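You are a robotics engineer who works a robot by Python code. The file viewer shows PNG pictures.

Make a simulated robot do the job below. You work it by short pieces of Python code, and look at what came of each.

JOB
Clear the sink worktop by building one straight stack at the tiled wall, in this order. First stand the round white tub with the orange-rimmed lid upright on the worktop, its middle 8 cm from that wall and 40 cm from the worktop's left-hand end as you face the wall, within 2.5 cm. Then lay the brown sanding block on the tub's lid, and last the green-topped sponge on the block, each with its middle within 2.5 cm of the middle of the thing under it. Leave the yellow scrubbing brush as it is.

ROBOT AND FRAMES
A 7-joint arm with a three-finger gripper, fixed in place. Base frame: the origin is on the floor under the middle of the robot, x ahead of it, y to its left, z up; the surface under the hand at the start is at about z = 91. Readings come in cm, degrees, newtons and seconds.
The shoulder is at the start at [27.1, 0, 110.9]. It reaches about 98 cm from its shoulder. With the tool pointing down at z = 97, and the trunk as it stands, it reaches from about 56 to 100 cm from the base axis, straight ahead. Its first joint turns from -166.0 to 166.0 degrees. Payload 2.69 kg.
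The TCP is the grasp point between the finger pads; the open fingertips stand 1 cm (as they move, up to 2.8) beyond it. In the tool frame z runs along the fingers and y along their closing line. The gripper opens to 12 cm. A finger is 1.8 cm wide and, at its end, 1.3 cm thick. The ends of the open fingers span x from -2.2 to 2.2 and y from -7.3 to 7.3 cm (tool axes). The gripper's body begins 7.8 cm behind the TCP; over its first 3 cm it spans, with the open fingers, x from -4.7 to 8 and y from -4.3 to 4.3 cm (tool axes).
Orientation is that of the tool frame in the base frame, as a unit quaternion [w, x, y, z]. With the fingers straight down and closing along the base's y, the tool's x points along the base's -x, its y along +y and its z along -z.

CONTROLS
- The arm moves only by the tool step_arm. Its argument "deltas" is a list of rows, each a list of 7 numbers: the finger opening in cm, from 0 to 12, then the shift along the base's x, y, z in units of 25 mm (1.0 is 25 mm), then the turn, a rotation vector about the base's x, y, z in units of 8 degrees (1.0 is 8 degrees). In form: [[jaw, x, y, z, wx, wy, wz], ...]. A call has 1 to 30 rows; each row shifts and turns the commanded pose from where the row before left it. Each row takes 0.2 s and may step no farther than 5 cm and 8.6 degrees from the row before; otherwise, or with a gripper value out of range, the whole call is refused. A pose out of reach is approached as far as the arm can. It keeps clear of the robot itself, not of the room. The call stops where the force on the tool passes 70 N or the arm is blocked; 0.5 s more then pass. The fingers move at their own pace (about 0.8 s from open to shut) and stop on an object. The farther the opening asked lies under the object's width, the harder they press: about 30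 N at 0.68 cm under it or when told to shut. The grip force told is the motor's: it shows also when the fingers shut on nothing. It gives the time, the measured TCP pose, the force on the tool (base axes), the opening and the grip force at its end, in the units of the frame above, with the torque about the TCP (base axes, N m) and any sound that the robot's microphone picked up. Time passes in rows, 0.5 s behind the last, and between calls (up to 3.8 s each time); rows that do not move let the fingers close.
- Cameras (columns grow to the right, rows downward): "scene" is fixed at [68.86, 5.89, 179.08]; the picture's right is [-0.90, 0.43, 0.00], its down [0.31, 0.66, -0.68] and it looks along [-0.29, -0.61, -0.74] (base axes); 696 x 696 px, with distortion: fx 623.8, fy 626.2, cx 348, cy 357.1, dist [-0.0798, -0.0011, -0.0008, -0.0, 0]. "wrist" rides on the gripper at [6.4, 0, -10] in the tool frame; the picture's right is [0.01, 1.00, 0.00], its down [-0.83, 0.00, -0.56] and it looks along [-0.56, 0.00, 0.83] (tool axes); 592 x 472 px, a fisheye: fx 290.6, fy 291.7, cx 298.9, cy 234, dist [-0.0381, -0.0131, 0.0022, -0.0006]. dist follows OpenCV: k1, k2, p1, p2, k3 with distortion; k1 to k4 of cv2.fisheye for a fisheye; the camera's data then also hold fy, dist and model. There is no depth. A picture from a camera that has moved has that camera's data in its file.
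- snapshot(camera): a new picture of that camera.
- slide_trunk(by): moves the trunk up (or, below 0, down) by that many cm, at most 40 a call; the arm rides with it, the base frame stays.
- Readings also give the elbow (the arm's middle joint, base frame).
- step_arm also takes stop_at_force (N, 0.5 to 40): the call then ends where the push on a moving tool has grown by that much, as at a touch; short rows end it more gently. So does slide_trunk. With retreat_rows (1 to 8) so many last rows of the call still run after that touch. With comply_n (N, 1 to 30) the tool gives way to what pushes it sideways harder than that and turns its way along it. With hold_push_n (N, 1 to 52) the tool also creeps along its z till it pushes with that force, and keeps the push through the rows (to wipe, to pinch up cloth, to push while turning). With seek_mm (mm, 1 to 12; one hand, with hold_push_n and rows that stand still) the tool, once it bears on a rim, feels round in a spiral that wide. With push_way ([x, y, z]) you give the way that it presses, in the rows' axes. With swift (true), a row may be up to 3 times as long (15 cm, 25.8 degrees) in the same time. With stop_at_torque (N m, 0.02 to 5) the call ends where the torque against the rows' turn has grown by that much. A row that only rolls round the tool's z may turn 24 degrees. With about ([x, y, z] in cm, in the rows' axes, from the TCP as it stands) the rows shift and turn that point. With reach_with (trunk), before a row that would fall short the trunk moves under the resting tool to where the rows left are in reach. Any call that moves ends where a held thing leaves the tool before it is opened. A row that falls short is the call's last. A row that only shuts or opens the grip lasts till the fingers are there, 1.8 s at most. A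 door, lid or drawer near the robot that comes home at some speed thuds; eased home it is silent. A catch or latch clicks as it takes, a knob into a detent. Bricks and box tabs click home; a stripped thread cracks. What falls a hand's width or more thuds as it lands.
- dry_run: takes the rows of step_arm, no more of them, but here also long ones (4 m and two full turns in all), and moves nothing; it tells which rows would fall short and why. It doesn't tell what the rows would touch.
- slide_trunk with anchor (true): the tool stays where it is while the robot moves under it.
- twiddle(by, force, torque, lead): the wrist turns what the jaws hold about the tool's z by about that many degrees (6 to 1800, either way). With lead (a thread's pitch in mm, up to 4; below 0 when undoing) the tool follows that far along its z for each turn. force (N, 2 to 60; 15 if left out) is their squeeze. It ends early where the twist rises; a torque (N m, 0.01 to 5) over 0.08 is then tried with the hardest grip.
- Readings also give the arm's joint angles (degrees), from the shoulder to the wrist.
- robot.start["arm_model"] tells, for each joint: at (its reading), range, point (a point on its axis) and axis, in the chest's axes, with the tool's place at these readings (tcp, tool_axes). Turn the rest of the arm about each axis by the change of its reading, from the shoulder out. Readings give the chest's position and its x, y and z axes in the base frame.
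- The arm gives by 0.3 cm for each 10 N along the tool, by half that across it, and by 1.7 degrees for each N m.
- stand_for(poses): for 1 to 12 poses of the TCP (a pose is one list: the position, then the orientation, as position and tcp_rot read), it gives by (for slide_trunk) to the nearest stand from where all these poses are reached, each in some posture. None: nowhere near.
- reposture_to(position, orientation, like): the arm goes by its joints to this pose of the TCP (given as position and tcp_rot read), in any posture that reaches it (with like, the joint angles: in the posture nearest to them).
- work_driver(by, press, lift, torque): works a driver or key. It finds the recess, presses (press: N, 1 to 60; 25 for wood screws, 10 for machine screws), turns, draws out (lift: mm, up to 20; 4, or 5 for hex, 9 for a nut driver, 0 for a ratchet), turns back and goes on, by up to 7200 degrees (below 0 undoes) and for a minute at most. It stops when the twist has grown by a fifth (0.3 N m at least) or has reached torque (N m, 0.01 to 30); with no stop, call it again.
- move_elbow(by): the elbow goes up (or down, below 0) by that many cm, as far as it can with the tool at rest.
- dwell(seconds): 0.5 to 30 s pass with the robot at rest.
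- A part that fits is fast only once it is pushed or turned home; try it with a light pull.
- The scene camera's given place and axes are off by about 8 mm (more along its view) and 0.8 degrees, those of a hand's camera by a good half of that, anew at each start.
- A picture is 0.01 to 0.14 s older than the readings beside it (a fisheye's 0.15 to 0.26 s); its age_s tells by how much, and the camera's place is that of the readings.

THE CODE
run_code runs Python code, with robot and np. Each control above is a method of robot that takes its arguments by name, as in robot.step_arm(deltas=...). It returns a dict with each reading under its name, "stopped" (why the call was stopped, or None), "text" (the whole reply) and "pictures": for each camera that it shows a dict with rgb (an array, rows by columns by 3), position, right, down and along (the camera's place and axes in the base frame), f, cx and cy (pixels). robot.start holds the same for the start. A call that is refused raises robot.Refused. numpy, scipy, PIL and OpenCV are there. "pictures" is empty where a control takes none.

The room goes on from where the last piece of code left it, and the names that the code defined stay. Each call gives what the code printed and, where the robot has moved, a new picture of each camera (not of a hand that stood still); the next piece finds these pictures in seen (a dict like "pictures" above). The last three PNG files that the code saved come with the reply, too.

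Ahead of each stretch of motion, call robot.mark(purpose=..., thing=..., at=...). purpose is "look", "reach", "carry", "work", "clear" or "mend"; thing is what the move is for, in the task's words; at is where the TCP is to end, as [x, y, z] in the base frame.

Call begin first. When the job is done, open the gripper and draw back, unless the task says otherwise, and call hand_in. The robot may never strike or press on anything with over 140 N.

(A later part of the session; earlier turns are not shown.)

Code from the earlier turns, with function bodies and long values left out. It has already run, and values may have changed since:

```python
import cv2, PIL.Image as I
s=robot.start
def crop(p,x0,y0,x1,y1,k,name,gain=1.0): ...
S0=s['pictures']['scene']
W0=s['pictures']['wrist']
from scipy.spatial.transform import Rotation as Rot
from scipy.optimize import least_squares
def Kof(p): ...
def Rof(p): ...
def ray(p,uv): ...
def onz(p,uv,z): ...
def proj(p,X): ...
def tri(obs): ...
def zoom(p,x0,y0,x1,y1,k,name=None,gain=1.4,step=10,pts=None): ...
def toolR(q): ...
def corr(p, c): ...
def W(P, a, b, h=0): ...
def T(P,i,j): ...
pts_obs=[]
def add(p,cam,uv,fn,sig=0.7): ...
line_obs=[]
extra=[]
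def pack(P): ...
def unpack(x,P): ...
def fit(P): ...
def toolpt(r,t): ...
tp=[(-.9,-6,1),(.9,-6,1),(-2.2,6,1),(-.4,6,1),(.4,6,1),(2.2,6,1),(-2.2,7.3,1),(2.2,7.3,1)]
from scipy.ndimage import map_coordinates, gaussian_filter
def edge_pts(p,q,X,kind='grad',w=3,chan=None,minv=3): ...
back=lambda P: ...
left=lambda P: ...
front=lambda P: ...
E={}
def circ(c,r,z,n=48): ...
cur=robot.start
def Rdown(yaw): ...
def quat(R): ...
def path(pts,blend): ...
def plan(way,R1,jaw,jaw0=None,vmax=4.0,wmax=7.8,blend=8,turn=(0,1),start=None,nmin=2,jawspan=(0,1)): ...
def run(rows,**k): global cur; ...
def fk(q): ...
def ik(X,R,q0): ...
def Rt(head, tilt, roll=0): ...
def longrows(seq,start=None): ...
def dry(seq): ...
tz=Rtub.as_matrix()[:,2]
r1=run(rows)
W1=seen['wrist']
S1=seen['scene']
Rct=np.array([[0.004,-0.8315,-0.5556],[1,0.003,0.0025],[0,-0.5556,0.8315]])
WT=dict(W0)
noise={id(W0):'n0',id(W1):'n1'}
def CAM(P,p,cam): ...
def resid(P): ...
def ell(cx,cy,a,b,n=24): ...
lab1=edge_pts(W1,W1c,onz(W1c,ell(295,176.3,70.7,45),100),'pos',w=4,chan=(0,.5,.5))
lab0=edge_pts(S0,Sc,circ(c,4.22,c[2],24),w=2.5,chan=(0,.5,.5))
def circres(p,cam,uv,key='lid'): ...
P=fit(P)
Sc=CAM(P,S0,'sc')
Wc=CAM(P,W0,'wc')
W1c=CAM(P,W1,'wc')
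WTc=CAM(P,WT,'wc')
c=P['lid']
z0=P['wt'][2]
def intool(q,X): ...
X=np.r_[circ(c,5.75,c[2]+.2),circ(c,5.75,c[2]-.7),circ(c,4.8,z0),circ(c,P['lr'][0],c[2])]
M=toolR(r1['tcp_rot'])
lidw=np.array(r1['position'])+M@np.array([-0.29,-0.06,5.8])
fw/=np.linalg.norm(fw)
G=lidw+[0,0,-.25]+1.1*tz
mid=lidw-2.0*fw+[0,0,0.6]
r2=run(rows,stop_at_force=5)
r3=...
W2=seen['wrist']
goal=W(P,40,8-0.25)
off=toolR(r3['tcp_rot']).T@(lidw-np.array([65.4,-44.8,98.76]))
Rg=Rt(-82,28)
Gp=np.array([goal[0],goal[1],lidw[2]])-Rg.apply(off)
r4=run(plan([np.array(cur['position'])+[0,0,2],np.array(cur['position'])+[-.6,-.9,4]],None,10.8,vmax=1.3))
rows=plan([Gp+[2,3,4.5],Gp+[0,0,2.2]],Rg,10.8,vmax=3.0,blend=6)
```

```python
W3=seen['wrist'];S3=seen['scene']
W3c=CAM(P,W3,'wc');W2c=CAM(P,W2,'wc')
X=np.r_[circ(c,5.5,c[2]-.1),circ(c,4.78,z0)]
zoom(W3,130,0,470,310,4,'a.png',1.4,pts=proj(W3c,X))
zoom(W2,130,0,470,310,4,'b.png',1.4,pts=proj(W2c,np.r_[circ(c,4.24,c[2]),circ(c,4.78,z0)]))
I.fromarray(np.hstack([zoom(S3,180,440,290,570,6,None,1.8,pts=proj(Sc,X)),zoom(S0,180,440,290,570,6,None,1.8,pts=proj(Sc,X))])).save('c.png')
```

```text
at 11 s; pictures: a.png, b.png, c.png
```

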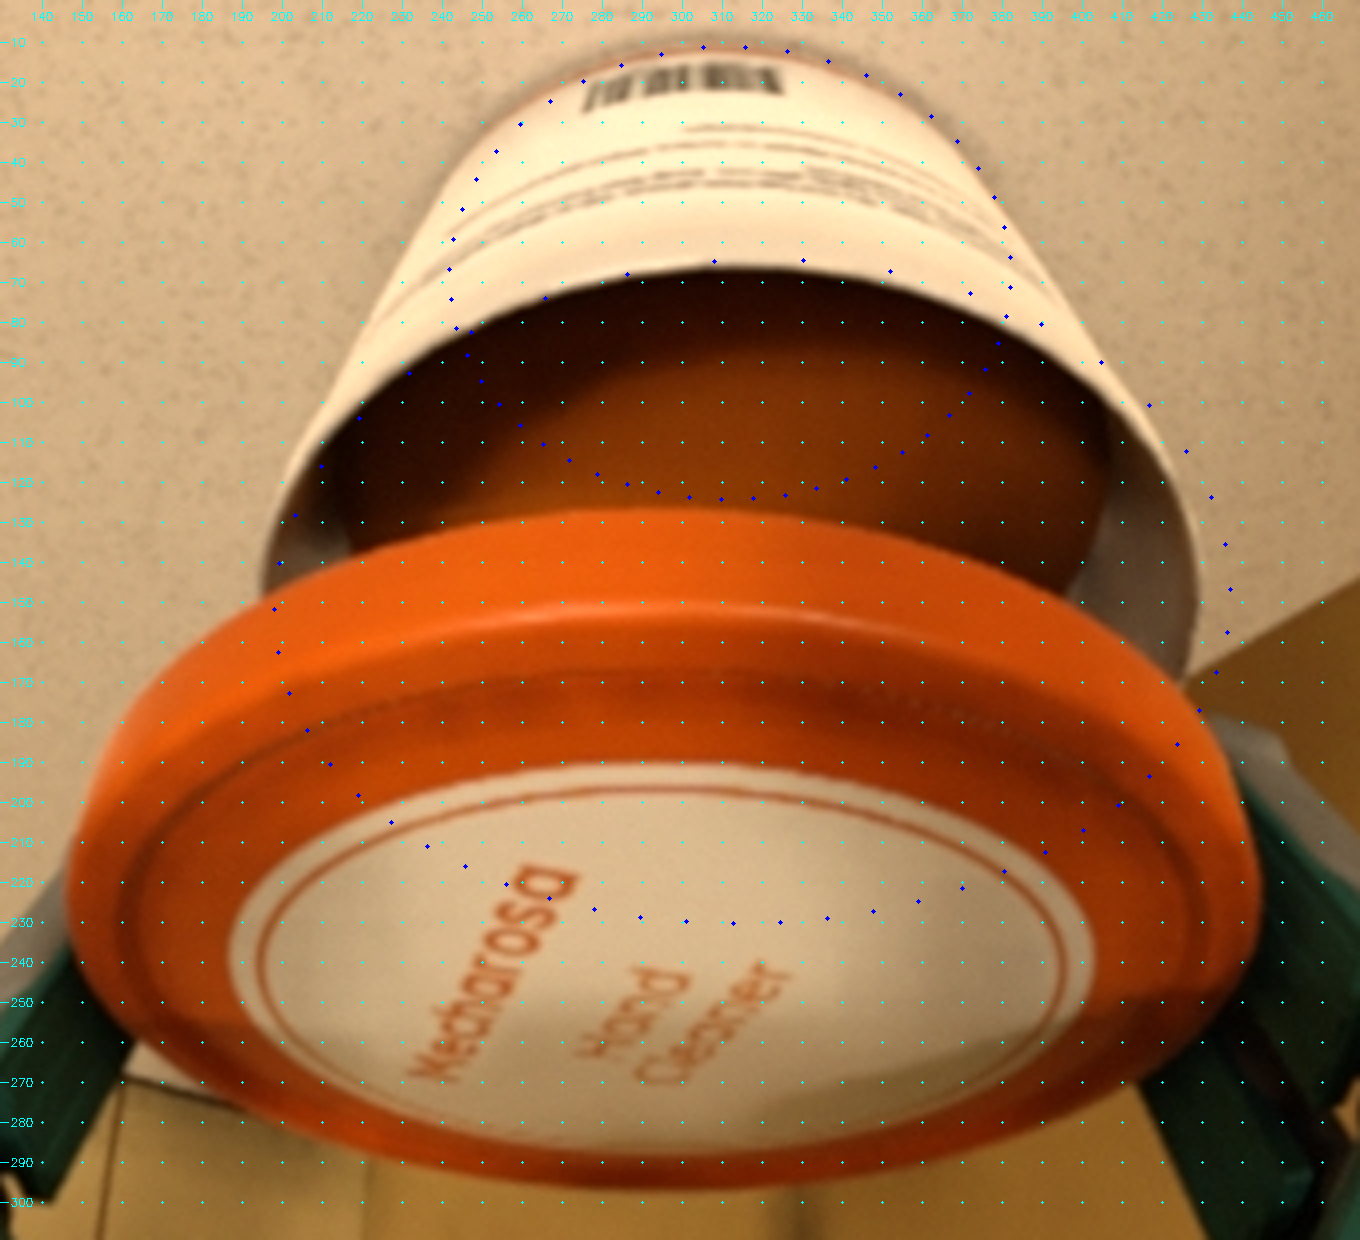

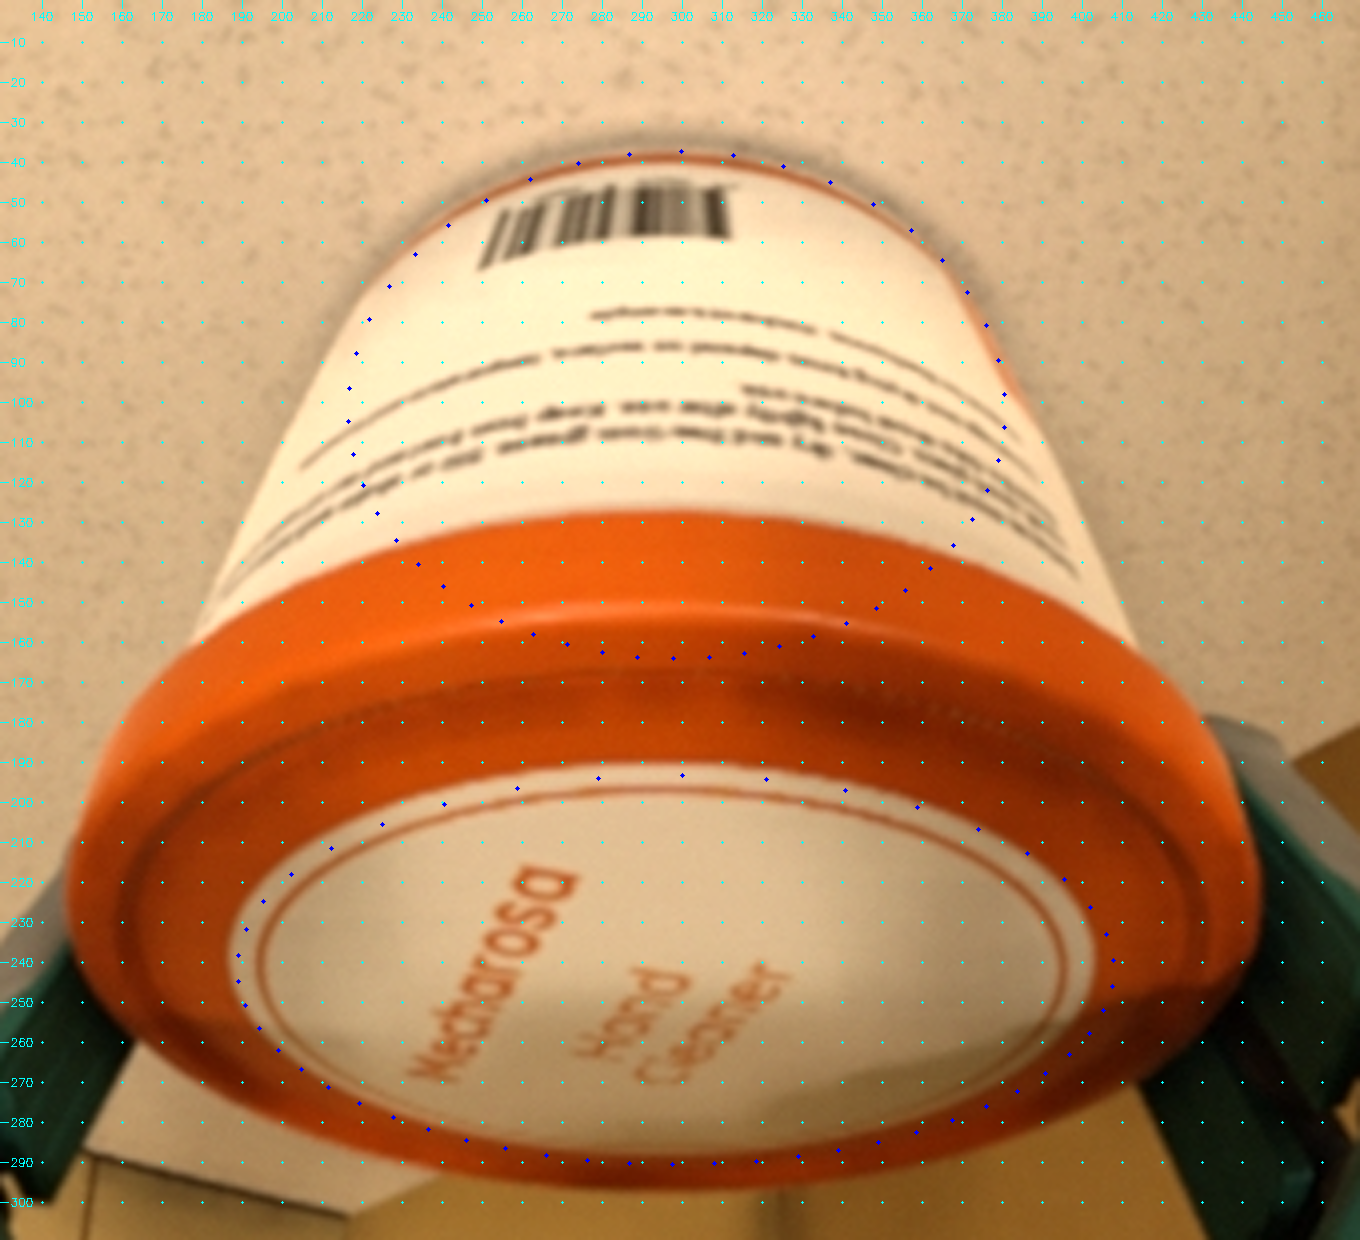

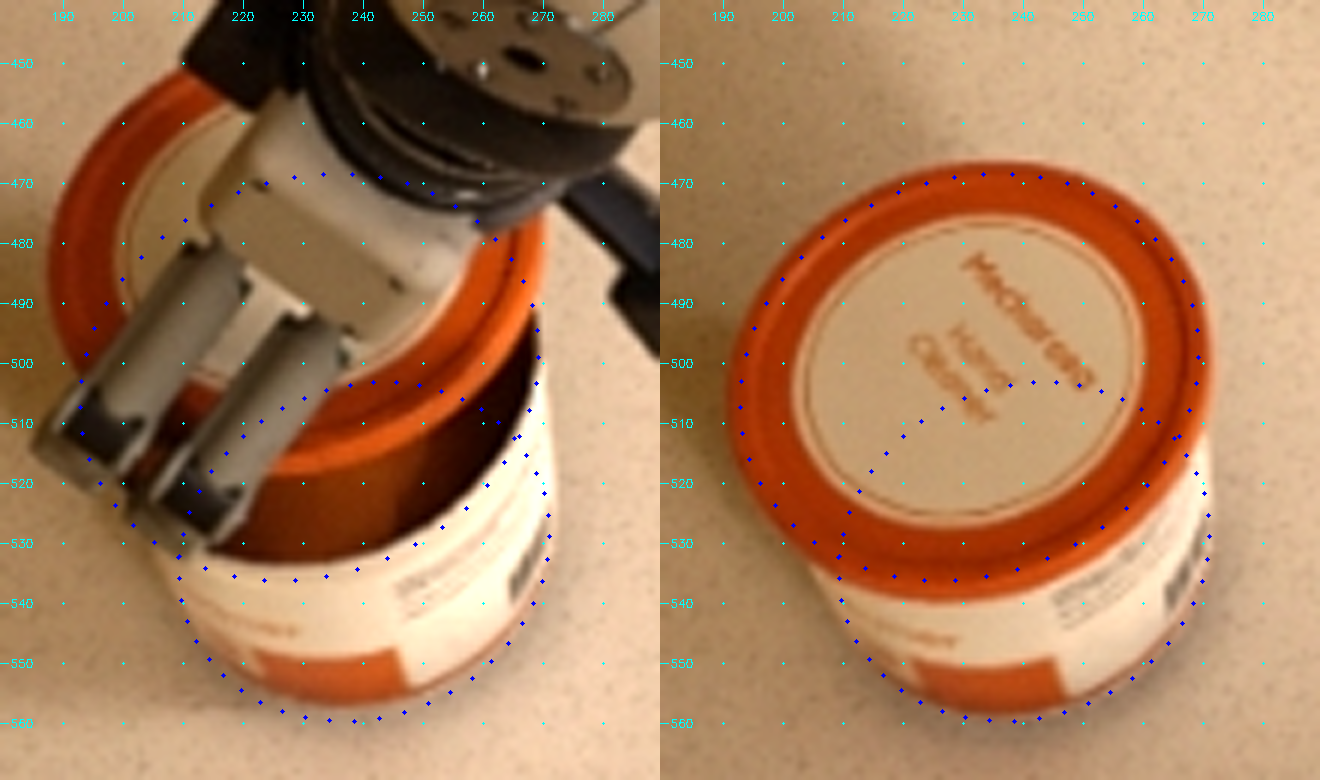

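```python
# scene: register the label
g0=gaussian_filter(S0['rgb'].astype(float),(0.6,0.6,0));g3=gaussian_filter(S3['rgb'].astype(float),(0.6,0.6,0))
mask=np.zeros((696,696),np.uint8);cv2.fillPoly(mask,[np.array([(210,541),(228,543),(245,539),(260,529),(269,518),(272,520),(271,538),(260,551),(240,560),(220,556)])],1)
vv,uu=np.nonzero(mask)
def f(x): return np.concatenate([map_coordinates(g3[...,k],[vv+x[1],uu+x[0]],order=1)*x[2]+x[3]-g0[vv,uu,k] for k in range(3)])
x=least_squares(f,[0.3,-1.7,1,0]).x; print('px shift',x,'world',onz(Sc,(245+x[0],547+x[1]),93)-onz(Sc,(245,547),93))
# wrist, in the tool frame with level axes
Ml=toolR(r4['tcp_rot']);L=dict(WTc);L['position']=Ml@WTc['position'];L['right'],L['down'],L['along']=(Ml@Rof(WTc)).T
lab=edge_pts(W3,L,onz(L,ell(295,239,108,49,40),1.3),'pos',w=5,chan=(0,.5,.5),minv=1.5)
def cf(uv,r=None,z=None):
    def f(x):
        X=onz(L,uv,x[2] if z is None else z); return np.linalg.norm(X[:,:2]-x[:2],axis=1)-(r if r else x[2])
    s_=least_squares(f,[0,0,1. if z is None else 5]); return s_.x,s_.fun.std()
print('lid',len(lab),cf(lab,r=4.24),cf(lab,z=1.29))
rimg=np.array([(196,143),(200,128),(212,110),(230,93),(250,81),(270,73),(290,68),(312,66),(335,67),(355,71),(375,79),(395,90),(410,103),(421,117),(427,132),(429,150),(427,165)],float)
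rim=edge_pts(W3,L,onz(L,rimg,-3),w=3)
for z in(-2.7,-2.85,-3.0,-3.2): print('rim',z,len(rim),cf(rim,z=z))
for Wp,gs,z in((W2,[(232,60),(250,49),(270,41),(295,37.5),(320,41),(340,48),(355,57)],z0-98.76),(W3,[(270,21),(282,15),(295,12),(308,11),(322,12),(335,15),(350,21)],z0-102.8)):
    e=edge_pts(Wp,L,onz(L,gs,z),'dark',w=4,chan=(-1,0,1),minv=1); 
    s_=least_squares(lambda x:np.linalg.norm(onz(L,e,z)[:,:2]-x,axis=1)-4.72,[0,0.]);print('base',len(e),s_.x)
print(np.array(r4['position'])-r3['position'])
```

```text
px shift [ 0.62 -1.6   0.91 -2.5 ] world [[-0.17 -0.2   0.  ]]
lid 40 (array([-0.21,  0.24,  1.11]), np.float64(0.01691531965485343)) (array([-0.45,  0.56,  4.08]), np.float64(0.016277413767823525))
rim -2.7 17 (array([0.03, 1.23, 5.28]), np.float64(0.004571043998593621))
rim -2.85 17 (array([0.15, 1.1 , 5.37]), np.float64(0.004651959664246788))
rim -3.0 17 (array([0.26, 0.97, 5.46]), np.float64(0.004732875329899458))
rim -3.2 17 (array([0.42, 0.8 , 5.59]), np.float64(0.004840762884103314))
base 7 [-0.27  0.3 ]
base 7 [0.19 1.05]
[-0.62 -0.98  4.08]
at 11 s; pictures: none, as the robot has not moved
```

```python
p=np.array(cur['position']); seat=p+[0.46,0.75,-4.08]
robot.mark(purpose='mend',thing="the tub's orange-rimmed lid",at=seat.round(1).tolist())
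st=[(.25,.40,-.1),(.19,.31,-.3),(.02,.04,-.5),(0,0,-.5),(0,0,-.5),(0,0,-.5),(0,0,-.4),(0,0,-.3)]+[(0,0,-.2)]*7
r5=run([[10.8]+list(np.array(d)/2.5)+[0,0,0] for d in st],stop_at_force=10); print(seat,r5['stopped'])
```

```text
t: 14.1
position: [65.36, -44.98, 98.95]
tcp_rot: [0.218, 0.425, 0.872, -0.106]
contact_force: [1.0, -1.0, 0.8]
torque: [0.02, 0.02, -0.03]
opening: 11.69
gripper_force: 29.4
joint angles: [50.6, 28.4, 1.8, 110.6, -9.5, 13.1, 11.4]
elbow: [40.89, -16.86, 143.42]
joints allow a turn about the tool's z of: [230.0, -240.0]
trunk travel left (down, up): [-40.6, 18.0]
chest position: [27.18, 0.0, 110.78]
chest axes: [[1.0, 0.0, -0.0008], [0.0, 1.0, 0.0006], [0.0008, -0.0006, 1.0]]
stopped in row 15: the force on the tool changed by as much as was asked; the commanded pose now lies on the row's line, as far along as the tool got
[ 65.25 -44.95  98.77] stopped in row 15: the force on the tool changed by as much as was asked; the commanded pose now lies on the row's line, as far along as the tool got
at 14 s; pictures: scene, wrist
```

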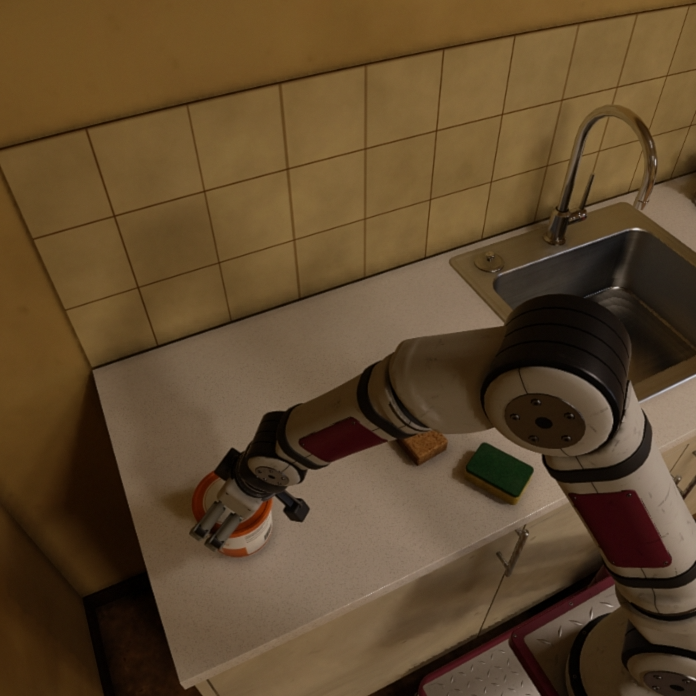

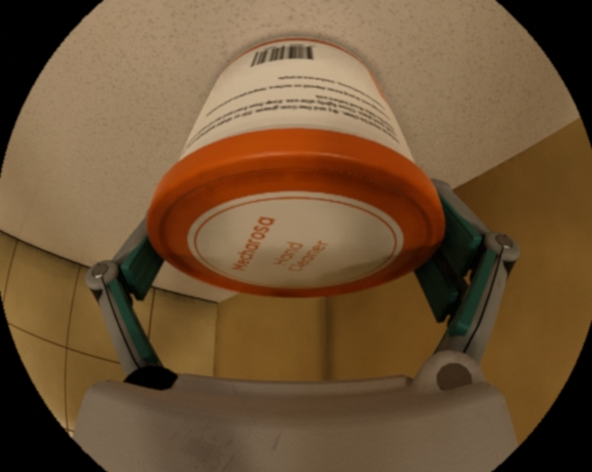

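```python
W4=seen['wrist']
def reg(A,B,box):
    x0,y0,x1,y1=box;vv,uu=np.mgrid[y0:y1,x0:x1].reshape(2,-1)
    a=gaussian_filter(A['rgb'].astype(float).mean(2),1.0);b=gaussian_filter(B['rgb'].astype(float).mean(2),1.0)
    best=min((least_squares(lambda x:map_coordinates(b,[vv+x[1],uu+x[0]],order=1)*x[2]+x[3]-a[vv,uu],[.1,d,1,0]) for d in(-3,0.1,3)),key=lambda s:s.cost)
    return best.x[:2]
boxes={'barcode':(245,35,320,68),'text':(255,74,335,115),'lid':(240,185,335,275)}
print({k:reg(W2,W4,b) for k,b in boxes.items()})
r6=run([[10.8,0,0,0,0,0,0]]*6,hold_push_n=25,push_way=[0,0,-1])
W5=robot.snapshot(camera='wrist')['pictures']['wrist']
print({k:reg(W2,W5,b) for k,b in boxes.items()})
```

```text
{'barcode': array([ 0.74, -0.44]), 'text': array([ 0.8 , -0.85]), 'lid': array([-0.  ,  0.31])}
t: 15.6
position: [65.25, -45.0, 98.42]
tcp_rot: [0.22, 0.424, 0.871, -0.113]
contact_force: [0.8, -0.7, 20.7]
mean force: [-0.57, -0.26, 17.4]
torque: [-0.09, 0.27, -0.04]
opening: 11.66
gripper_force: 30.0
joint angles: [48.9, 29.0, 0.0, 110.8, -10.0, 11.8, 12.2]
elbow: [41.72, -16.83, 143.19]
joints allow a turn about the tool's z of: [230.0, -240.0]
trunk travel left (down, up): [-40.6, 18.0]
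chest position: [27.13, 0.05, 110.81]
chest axes: [[1.0, 0.0, -0.0003], [0.0, 1.0, 0.0001], [0.0003, -0.0001, 1.0]]
heard: snap
{'barcode': array([1.65, 1.93]), 'text': array([1.34, 5.95]), 'lid': array([-0.96, 10.44])}
at 16 s; pictures: scene, wrist
```

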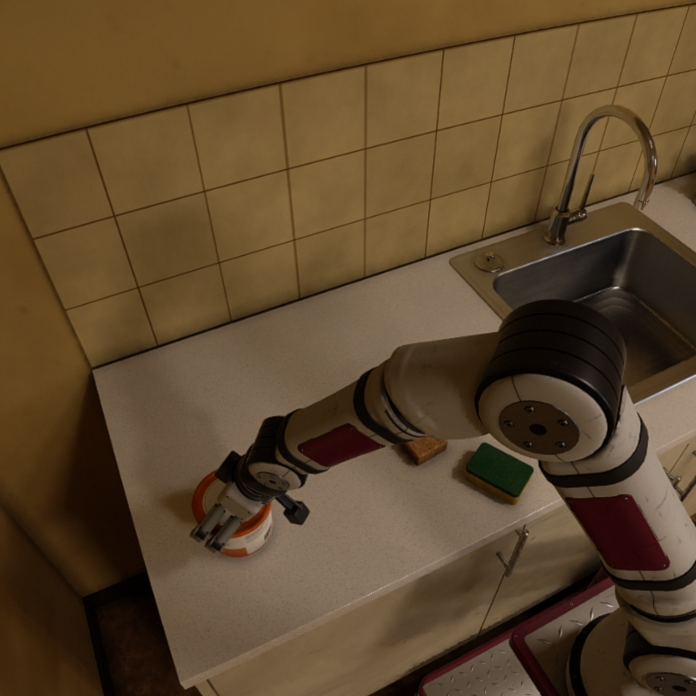

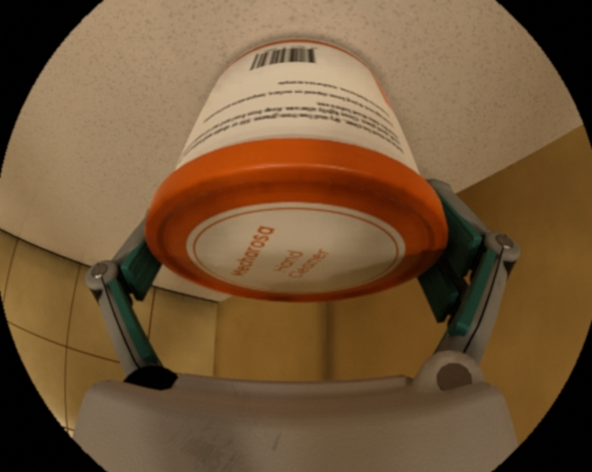

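```python
r7=run([[10.8,0,0,.1,0,0,0],[10.8,0,0,.1,0,0,0]])
if abs(r7['contact_force'][2])<7:
    r8=run([[10.8,0,0,0,0,0,0]]*5,hold_push_n=2,push_way=[0,0,1])
def onx(uv,x):
    d=ray(WTc,uv);t=(x-WTc['position'][0])/d[:,0];return WTc['position']+d*t[:,None]
zoom(W1,395,165,545,405,5,'a.png',2.2)
zoom(W1,65,190,200,400,5,'b.png',2.0)
```

```text
t: 16.1
position: [65.25, -44.99, 98.42]
tcp_rot: [0.22, 0.424, 0.871, -0.113]
contact_force: [-1.2, -1.2, 11.8]
torque: [-0.08, 0.16, 0.0]
opening: 11.66
gripper_force: 29.1
joint angles: [48.9, 28.9, 0.0, 110.9, -9.9, 11.8, 12.1]
elbow: [41.9, -17.21, 143.4]
joints allow a turn about the tool's z of: [230.0, -240.0]
trunk travel left (down, up): [-40.6, 18.0]
chest position: [27.15, 0.03, 110.8]
chest axes: [[1.0, 0.0, -0.0005], [0.0, 1.0, 0.0003], [0.0005, -0.0003, 1.0]]
at 16 s; pictures: scene, wrist, a.png, b.png
```

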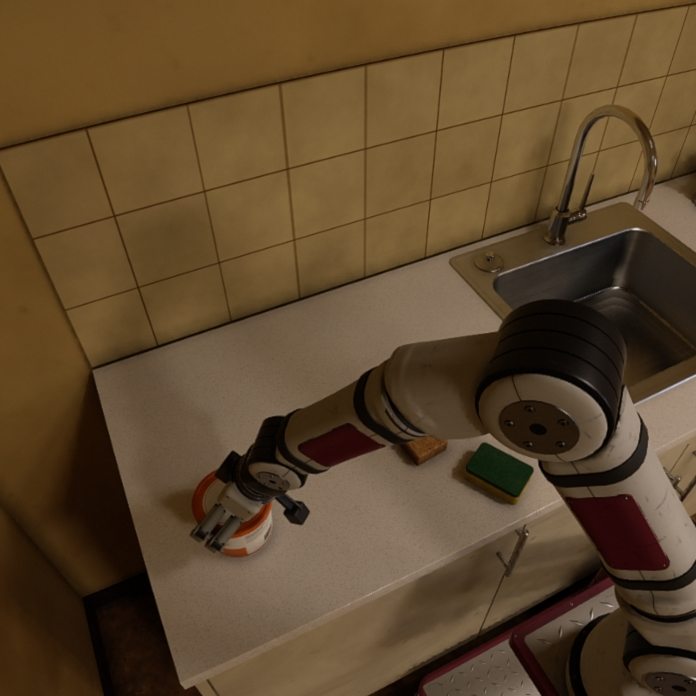

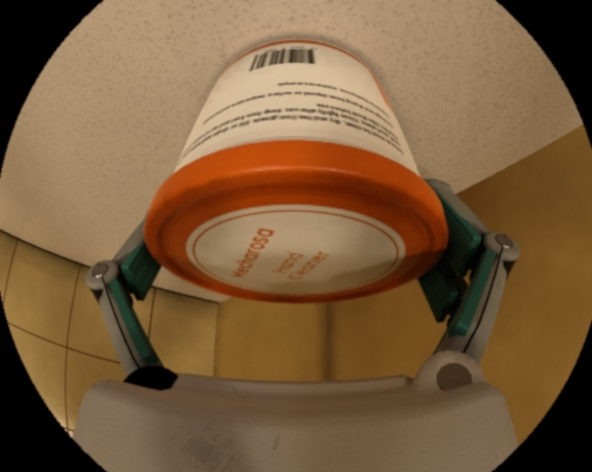

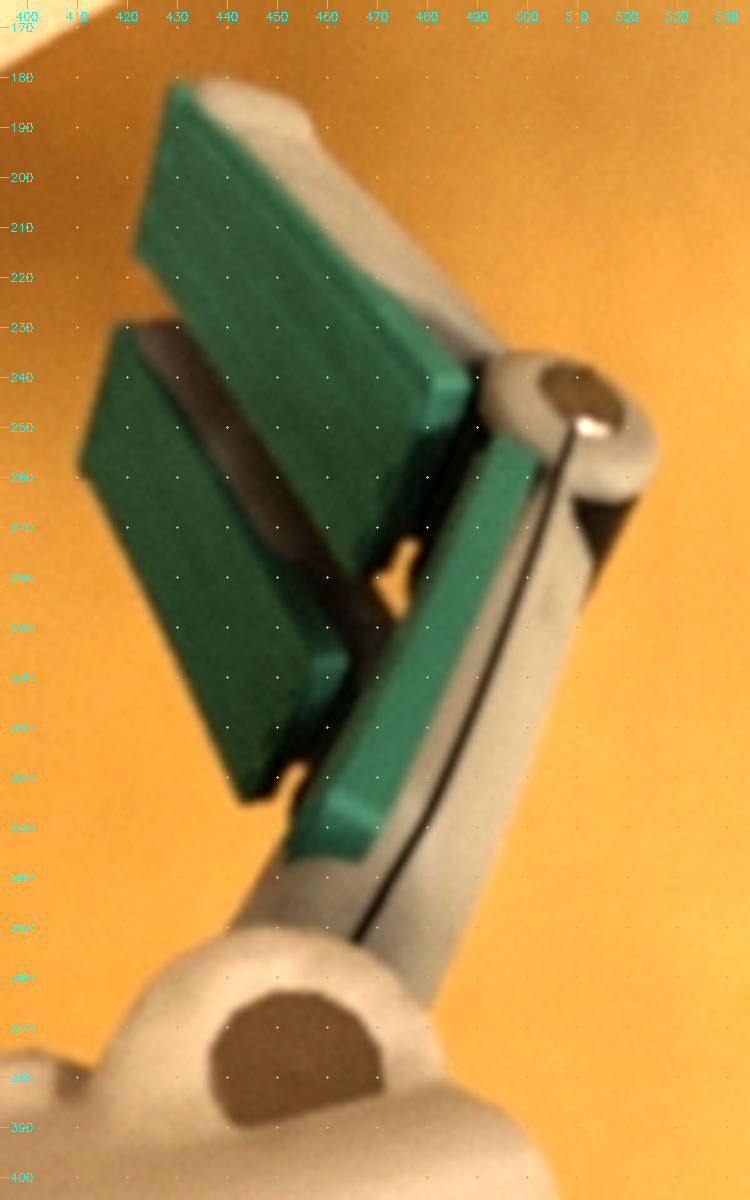

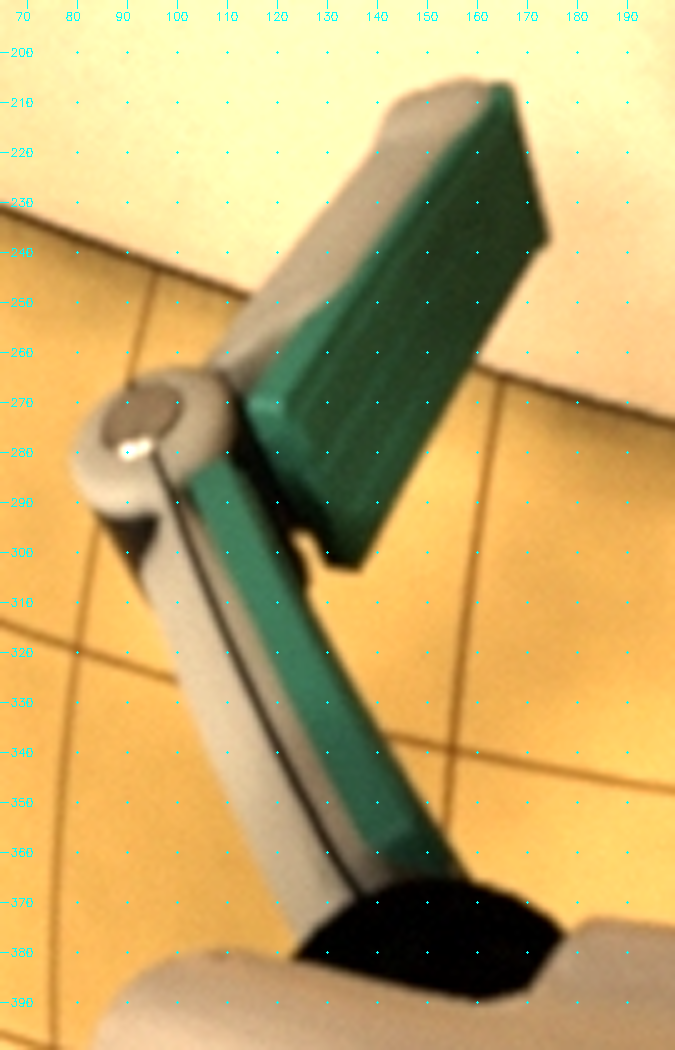

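```python
print('two-finger side',onx([(429,181.5),(481,241),(494,251),(460,322)],2.2),onx([(509,249),(453,380)],2.35))
print('thumb',onx([(167,206),(121,270),(110,281.5),(146,354)],.9),onx([(95,277)],1.05))
print('cam box',tri([(Sc,(582,171)),]) if False else '')
S2=seen['scene']
# camera-box model on the scene pictures
def cambox(hw=1.2,d0=0.1,d1=2.3):
    return np.array([np.array([6.4,0,-10])+Rct@np.array([a*hw,b*hw,-d]) for a in(-1,1) for b in(-1,1) for d in(d0,d1)])
print(cambox())
palm=[(a*2.9,b*3.6,-7.8) for a in(-1,1) for b in(-1,1)]+[(-4.7,b*1.5,-8) for b in(-1,1)]
a=zoom(S1,215,420,345,550,6,None,1.8,pts=proj(Sc,toolpt(r1,np.r_[cambox(),palm])))
b=zoom(S0,470,130,600,260,6,None,1.8,pts=proj(Sc,toolpt(s,np.r_[cambox(),palm])))
I.fromarray(np.hstack([a,b])).save('a.png')
```

```text
two-finger side [[ 2.2   5.96  0.95]
 [ 2.2   6.07 -3.65]
 [ 2.2   6.31 -4.2 ]
 [ 2.2   3.7  -6.73]] [[ 2.35  6.88 -4.33]
 [ 2.35  2.91 -8.19]]
thumb [[ 0.9  -6.05  1.02]
 [ 0.9  -6.15 -3.61]
 [ 0.9  -6.33 -4.24]
 [ 0.9  -3.75 -6.78]] [[ 1.05 -7.01 -4.25]]
cam box 
[[  7.45  -1.2   -9.42]
 [  8.67  -1.21 -11.25]
 [  5.45  -1.2  -10.75]
 [  6.68  -1.2  -12.58]
 [  7.46   1.2   -9.42]
 [  8.68   1.19 -11.25]
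 [  5.46   1.2  -10.75]
 [  6.68   1.2  -12.58]]
at 16 s; pictures: a.png
```

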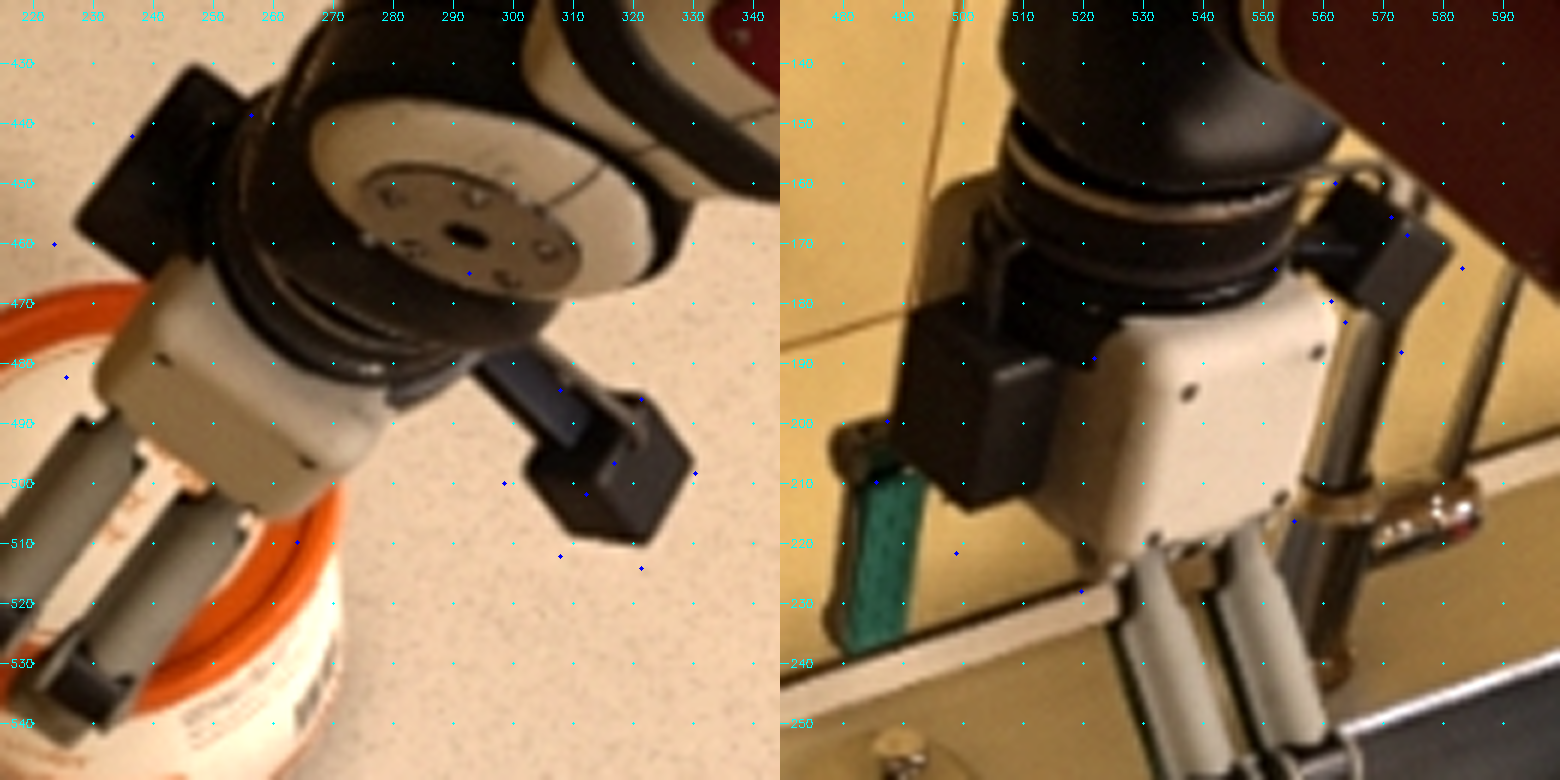

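```python
PV=np.array([2.91,-8.19]);K12=np.array([6.92,-4.3]);LK=np.linalg.norm(K12-PV)
def hand(op):
    ky=K12[0]-(12-op)/2; kz=PV[1]+np.sqrt(LK**2-(ky-PV[0])**2); dz=kz-K12[1]
    a=np.arctan2(kz-PV[1],ky-PV[0])-np.arctan2(*(K12-PV)[::-1]);r=np.array([[np.cos(a),-np.sin(a)],[np.sin(a),np.cos(a)]])
    dist=np.linspace([op/2,1+dz],[op/2,-3.65+dz],30)
    prox=(np.linspace([6.3,-4.2],[3.7,-6.75],20)-PV)@r.T+PV
    def ext(c): return np.array([(x,y,z) for y,z in c for x in(-2.2,-1.3,-.4,.4,1.3,2.2)]+[(x,-y,z) for y,z in c for x in(-.9,0,.9)])
    piv=PV+0.85*np.c_[np.cos(np.linspace(0,np.pi,10)),np.sin(np.linspace(0,np.pi,10))]
    palm=np.array([(x,y,-7.8) for x in np.linspace(-2.8,2.8,15) for y in np.linspace(-3.5,3.5,15)])
    return dict(dist=ext(dist),prox=np.r_[ext(prox),ext(piv)],palm=palm,cam=cambox()),1+dz
print([round(hand(o)[1],2) for o in(12,10.4,8,6,4)])
def sdcyl(X,R,a,b):
    d=np.c_[np.hypot(X[:,0],X[:,1])-R,np.maximum(a-X[:,2],X[:,2]-b)]
    return np.linalg.norm(np.maximum(d,0),axis=1)+np.minimum(d.max(1),0)
Hd,e=hand(10.4)
for roll,ths in((0,(55,60,63,66,69)),(180,(70,75,80))):
  for th in ths:
    Mx=Rt(0,th,roll).as_matrix()
    for zc in(0.5,1.0):
      best=None
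      for h in np.arange(92.5,97,.1):
        tcp=np.array([0,0,h])-zc*Mx[:,2]
        Xs={k:v@Mx.T+tcp for k,v in Hd.items()}
        cl={k:round(sdcyl(Xs[k],5.88,99.25,100.3).min(),2) for k in('dist','prox','palm')}
        cl['camtab']=round(Xs['cam'][:,2].min()-90.9,2);cl['tiptab']=round(Xs['dist'][:,2].min()-90.9,2)
        if best is None or min(cl.values())>best[0]: best=(min(cl.values()),round(h,1),{k:float(v) for k,v in cl.items()})
      print(roll,th,zc,best)
```

```text
[np.float64(1.0), np.float64(1.68), np.float64(2.32), np.float64(2.6), np.float64(2.7)]
0 55 0.5 (np.float64(-0.16), np.float64(95.6), {'dist': -0.14, 'prox': -0.16, 'palm': 0.79, 'camtab': 4.28, 'tiptab': 2.22})
0 55 1.0 (np.float64(0.04), np.float64(93.4), {'dist': 1.77, 'prox': 0.04, 'palm': 0.11, 'camtab': 2.37, 'tiptab': 0.31})
0 60 0.5 (np.float64(0.11), np.float64(93.9), {'dist': 1.71, 'prox': 0.15, 'palm': 0.11, 'camtab': 1.36, 'tiptab': 0.5})
0 60 1.0 (np.float64(0.41), np.float64(93.7), {'dist': 1.66, 'prox': 0.43, 'palm': 0.41, 'camtab': 1.41, 'tiptab': 0.55})
0 63 0.5 (np.float64(0.29), np.float64(94.2), {'dist': 1.52, 'prox': 0.3, 'palm': 0.29, 'camtab': 0.9, 'tiptab': 0.8})
0 63 1.0 (np.float64(0.64), np.float64(93.9), {'dist': 1.59, 'prox': 0.64, 'palm': 0.7, 'camtab': 0.83, 'tiptab': 0.73})
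0 66 0.5 (np.float64(0.44), np.float64(94.5), {'dist': 1.33, 'prox': 0.44, 'palm': 0.58, 'camtab': 0.45, 'tiptab': 1.11})
0 66 1.0 (np.float64(0.65), np.float64(94.5), {'dist': 1.13, 'prox': 0.65, 'palm': 1.07, 'camtab': 0.65, 'tiptab': 1.31})
0 69 0.5 (np.float64(0.4), np.float64(95.2), {'dist': 0.75, 'prox': 0.4, 'palm': 0.99, 'camtab': 0.41, 'tiptab': 1.82})
0 69 1.0 (np.float64(0.58), np.float64(95.2), {'dist': 0.58, 'prox': 0.66, 'palm': 1.49, 'camtab': 0.58, 'tiptab': 2.0})
180 70 0.5 (np.float64(0.93), np.float64(94.3), {'dist': 1.7, 'prox': 0.97, 'palm': 0.96, 'camtab': 12.37, 'tiptab': 0.93})
180 70 1.0 (np.float64(1.1), np.float64(94.3), {'dist': 1.53, 'prox': 1.13, 'palm': 1.43, 'camtab': 12.54, 'tiptab': 1.1})
180 75 0.5 (np.float64(1.27), np.float64(94.6), {'dist': 1.63, 'prox': 1.27, 'palm': 1.41, 'camtab': 11.88, 'tiptab': 1.27})
180 75 1.0 (np.float64(1.4), np.float64(94.6), {'dist': 1.52, 'prox': 1.43, 'palm': 1.9, 'camtab': 12.01, 'tiptab': 1.4})
180 80 0.5 (np.float64(1.53), np.float64(94.8), {'dist': 1.69, 'prox': 1.61, 'palm': 1.83, 'camtab': 11.22, 'tiptab': 1.53})
180 80 1.0 (np.float64(1.61), np.float64(94.8), {'dist': 1.64, 'prox': 1.75, 'palm': 2.31, 'camtab': 11.31, 'tiptab': 1.61})
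at 16 s; pictures: none, as the robot has not moved
```

```python
r7=run([[10.8,0,0,.14,0,0,0]])
if -3<r7['contact_force'][2]<7:
    r8=run([[10.8,0,0,0,0,0,0]]*5,hold_push_n=2,push_way=[0,0,1])
W6=robot.snapshot(camera='wrist')['pictures']['wrist']
print({k:reg(W2,W6,b) for k,b in boxes.items()})
```

```text
t: 16.7
position: [65.24, -44.98, 98.43]
tcp_rot: [0.219, 0.423, 0.872, -0.112]
contact_force: [0.6, -0.8, 3.0]
torque: [-0.36, 0.3, -0.08]
opening: 11.66
gripper_force: 28.8
joint angles: [49.1, 28.9, 0.2, 110.9, -9.9, 11.9, 12.0]
elbow: [41.63, -16.8, 143.54]
joints allow a turn about the tool's z of: [230.0, -240.0]
trunk travel left (down, up): [-40.6, 18.0]
chest position: [27.18, 0.0, 110.78]
chest axes: [[1.0, 0.0, -0.0007], [0.0, 1.0, 0.0005], [0.0007, -0.0005, 1.0]]
t: 17.9
position: [65.27, -44.92, 98.45]
tcp_rot: [0.218, 0.424, 0.872, -0.109]
contact_force: [0.3, 0.4, -5.5]
mean force: [0.27, -0.23, -3.36]
torque: [-0.21, 0.1, -0.06]
opening: 11.66
gripper_force: 29.0
joint angles: [49.5, 28.8, 0.7, 110.9, -9.7, 12.3, 11.8]
elbow: [41.37, -17.03, 143.26]
joints allow a turn about the tool's z of: [230.0, -240.0]
trunk travel left (down, up): [-40.6, 18.0]
chest position: [27.19, 0.0, 110.78]
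chest axes: [[1.0, 0.0001, -0.0009], [-0.0001, 1.0, 0.0006], [0.0009, -0.0006, 1.0]]
{'barcode': array([1.38, 3.12]), 'text': array([1.17, 7.38]), 'lid': array([-1.38, 12.25])}
at 18 s; pictures: scene, wrist
```

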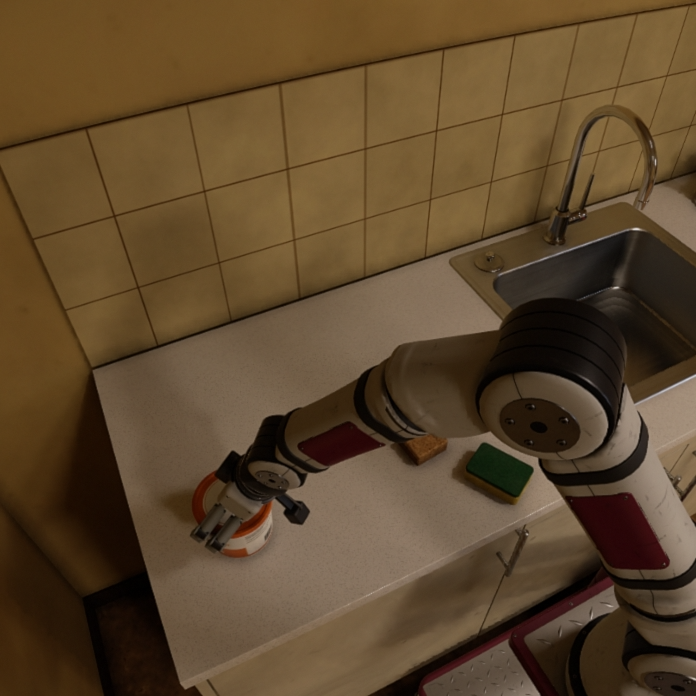

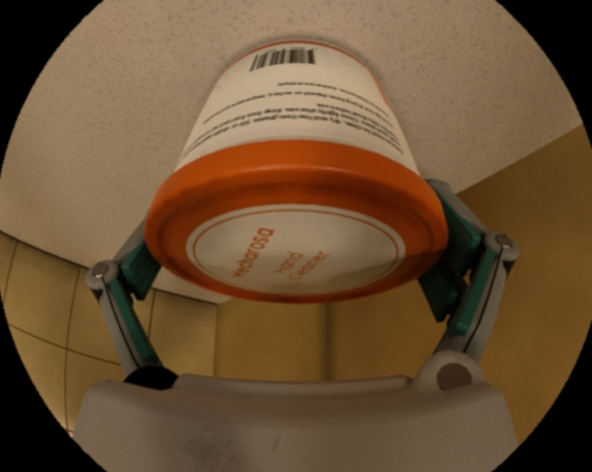

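```python
tub=np.array([64.9,-44.58,0])
Rb=Rt(-50,64);bz=Rb.as_matrix()[:,2];fw=np.array([bz[0],bz[1],0]);fw/=np.linalg.norm(fw)
Gb=tub+[0,0,94.3]-0.9*bz
pre=Gb-2.6*fw+[0,0,0.9]
rows=plan([tub-4*fw+[0,0,98.6],pre],Rb,12,vmax=1.5,wmax=6,blend=3,turn=(0.12,1))
def simulate(rows,start=None):
    st=start or cur;X=np.array(st['position'],float);R=Rot.from_matrix(toolR(st['tcp_rot']));o=[]
    for r in rows:
        X=X+np.array(r[1:4])*2.5;R=Rot.from_rotvec(np.radians(np.array(r[4:])*8))*R;o.append((X,R))
    return o
Ho,_=hand(12)
for X,R in simulate(rows):
    Xs={k:R.apply(v)+X-tub for k,v in Ho.items()}
    print(X,{k:round(float(sdcyl(v,5.86,99.25,100.3).min()),2) for k,v in Xs.items()},round(Xs['cam'][:,2].min(),1))
d=robot.dry_run(deltas=rows)['text'];print(d)
if d.startswith('every'):
    robot.mark(purpose='reach',thing='round white tub, by its body below the lid',at=Gb.round(1).tolist())
    r9=run([[12,0,0,-.04,0,0,0],[12,0,0,0,0,0,0],[12,0,0,0,0,0,0]]+rows);print(pre)
```

```text
[ 65.11 -44.73  98.46] {'dist': 0.07, 'prox': 1.67, 'palm': 3.71, 'cam': 5.77} 103.2
[ 64.66 -44.21  98.48] {'dist': 0.1, 'prox': 1.87, 'palm': 3.73, 'cam': 6.37} 103.1
[ 64.04 -43.5   98.51] {'dist': 0.14, 'prox': 2.19, 'palm': 3.78, 'cam': 7.27} 102.0
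[ 63.4  -42.76  98.51] {'dist': 0.11, 'prox': 2.62, 'palm': 4.16, 'cam': 8.19} 100.8
[ 62.8  -42.06  98.25] {'dist': 0.2, 'prox': 3.02, 'palm': 4.52, 'cam': 9.14} 99.3
[ 62.5  -41.72  97.45] {'dist': 0.53, 'prox': 3.0, 'palm': 4.38, 'cam': 9.78} 97.2
[ 62.59 -41.83  96.52] {'dist': 0.97, 'prox': 2.83, 'palm': 3.88, 'cam': 9.94} 95.0
[ 62.68 -41.93  95.84] {'dist': 1.41, 'prox': 2.92, 'palm': 3.61, 'cam': 10.24} 93.3
[ 62.71 -41.97  95.59] {'dist': 1.59, 'prox': 2.97, 'palm': 3.55, 'cam': 10.39} 92.7
every row is in reach
t: 20.6
position: [62.59, -41.83, 95.63]
tcp_rot: [0.481, 0.361, 0.768, -0.219]
contact_force: [-0.6, 0.0, -0.6]
torque: [0.01, 0.01, 0.02]
opening: 12.01
gripper_force: 0.1
joint angles: [38.3, 36.9, -12.8, 137.8, -2.8, -58.0, 9.6]
elbow: [47.39, -17.32, 140.06]
joints allow a turn about the tool's z of: [290.0, -290.0]
trunk travel left (down, up): [-40.6, 18.0]
chest position: [27.19, 0.0, 110.78]
chest axes: [[1.0, 0.0001, -0.0009], [-0.0001, 1.0, 0.0005], [0.0009, -0.0005, 1.0]]
[ 62.71 -41.97  95.59]
at 21 s; pictures: scene, wrist
```

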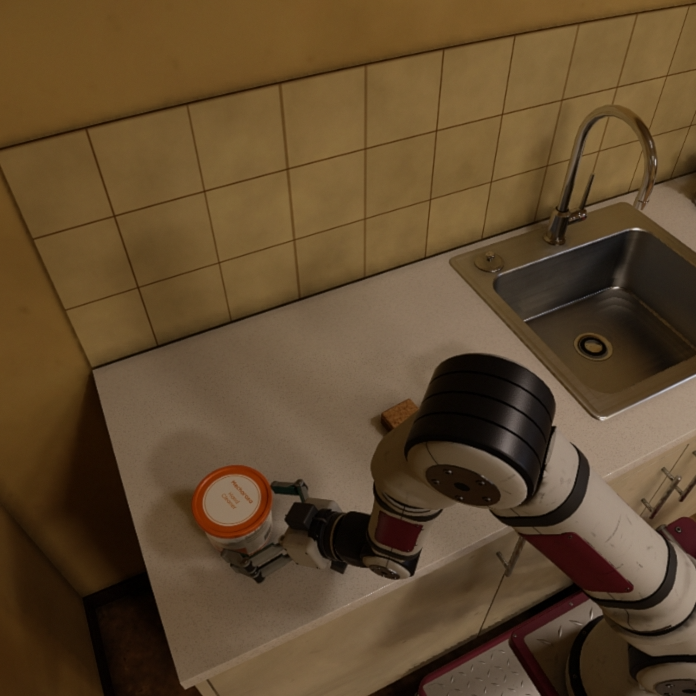

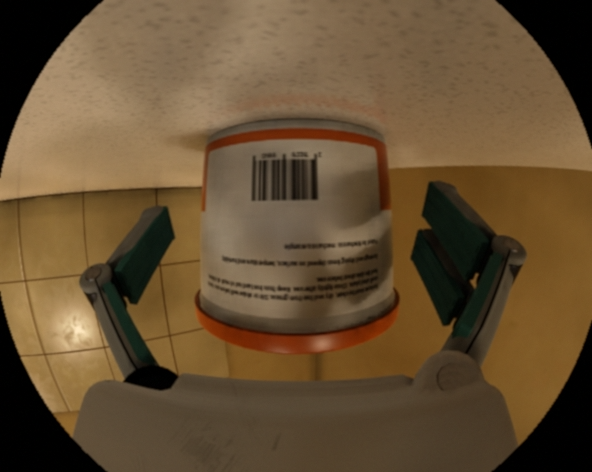

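```python
W7=seen['wrist'];S7=seen['scene']
def wcam(r):
    M=toolR(r['tcp_rot']);L=dict(WTc);L['position']=np.array(r['position'])+M@WTc['position'];L['right'],L['down'],L['along']=(M@Rof(WTc)).T;return L
W7c=wcam(r9);print(W7c['position'],CAM(P,W7,'wc')['position'])
X=np.r_[circ(tub,5.83,99.3),circ(tub,5.75,100.2),circ(tub,4.72,z0)]
zoom(W7,170,95,430,375,4,'a.png',2,pts=proj(W7c,X))
zoom(S7,180,450,370,600,6,'b.png',1.8,pts=proj(Sc,np.r_[circ(tub,4.24,100.03),toolpt(r9,cambox())]))
lab=edge_pts(S7,Sc,circ(tub,4.24,100.03,24),w=2.5,chan=(0,.5,.5));print(onz(Sc,lab,100.03).mean(0),onz(Sc,lab0,100.03).mean(0))
Rg=Rt(-82,64);Gp=np.array([goal[0],goal[1],94.3])-0.9*Rg.as_matrix()[:,2]
print(Gp,dry([(Gb,Rb),(Gb+[0,0,4],Rb),(Gp+[0,0,4],Rg),(Gp,Rg),(Gp+[-1,8,1],Rg),((32.3,-52,104),Rt(-83,28)),((32.3,-48,94),Rt(-83,28))]))
```

```text
[ 54.89 -32.47  93.98] [ 54.84 -32.57  93.86]
[ 64.89 -44.64 100.03] [ 65.05 -44.41 100.03]
[ 39.77 -80.35  94.69] every row is in reach
at 21 s; pictures: scene, wrist, a.png, b.png
```

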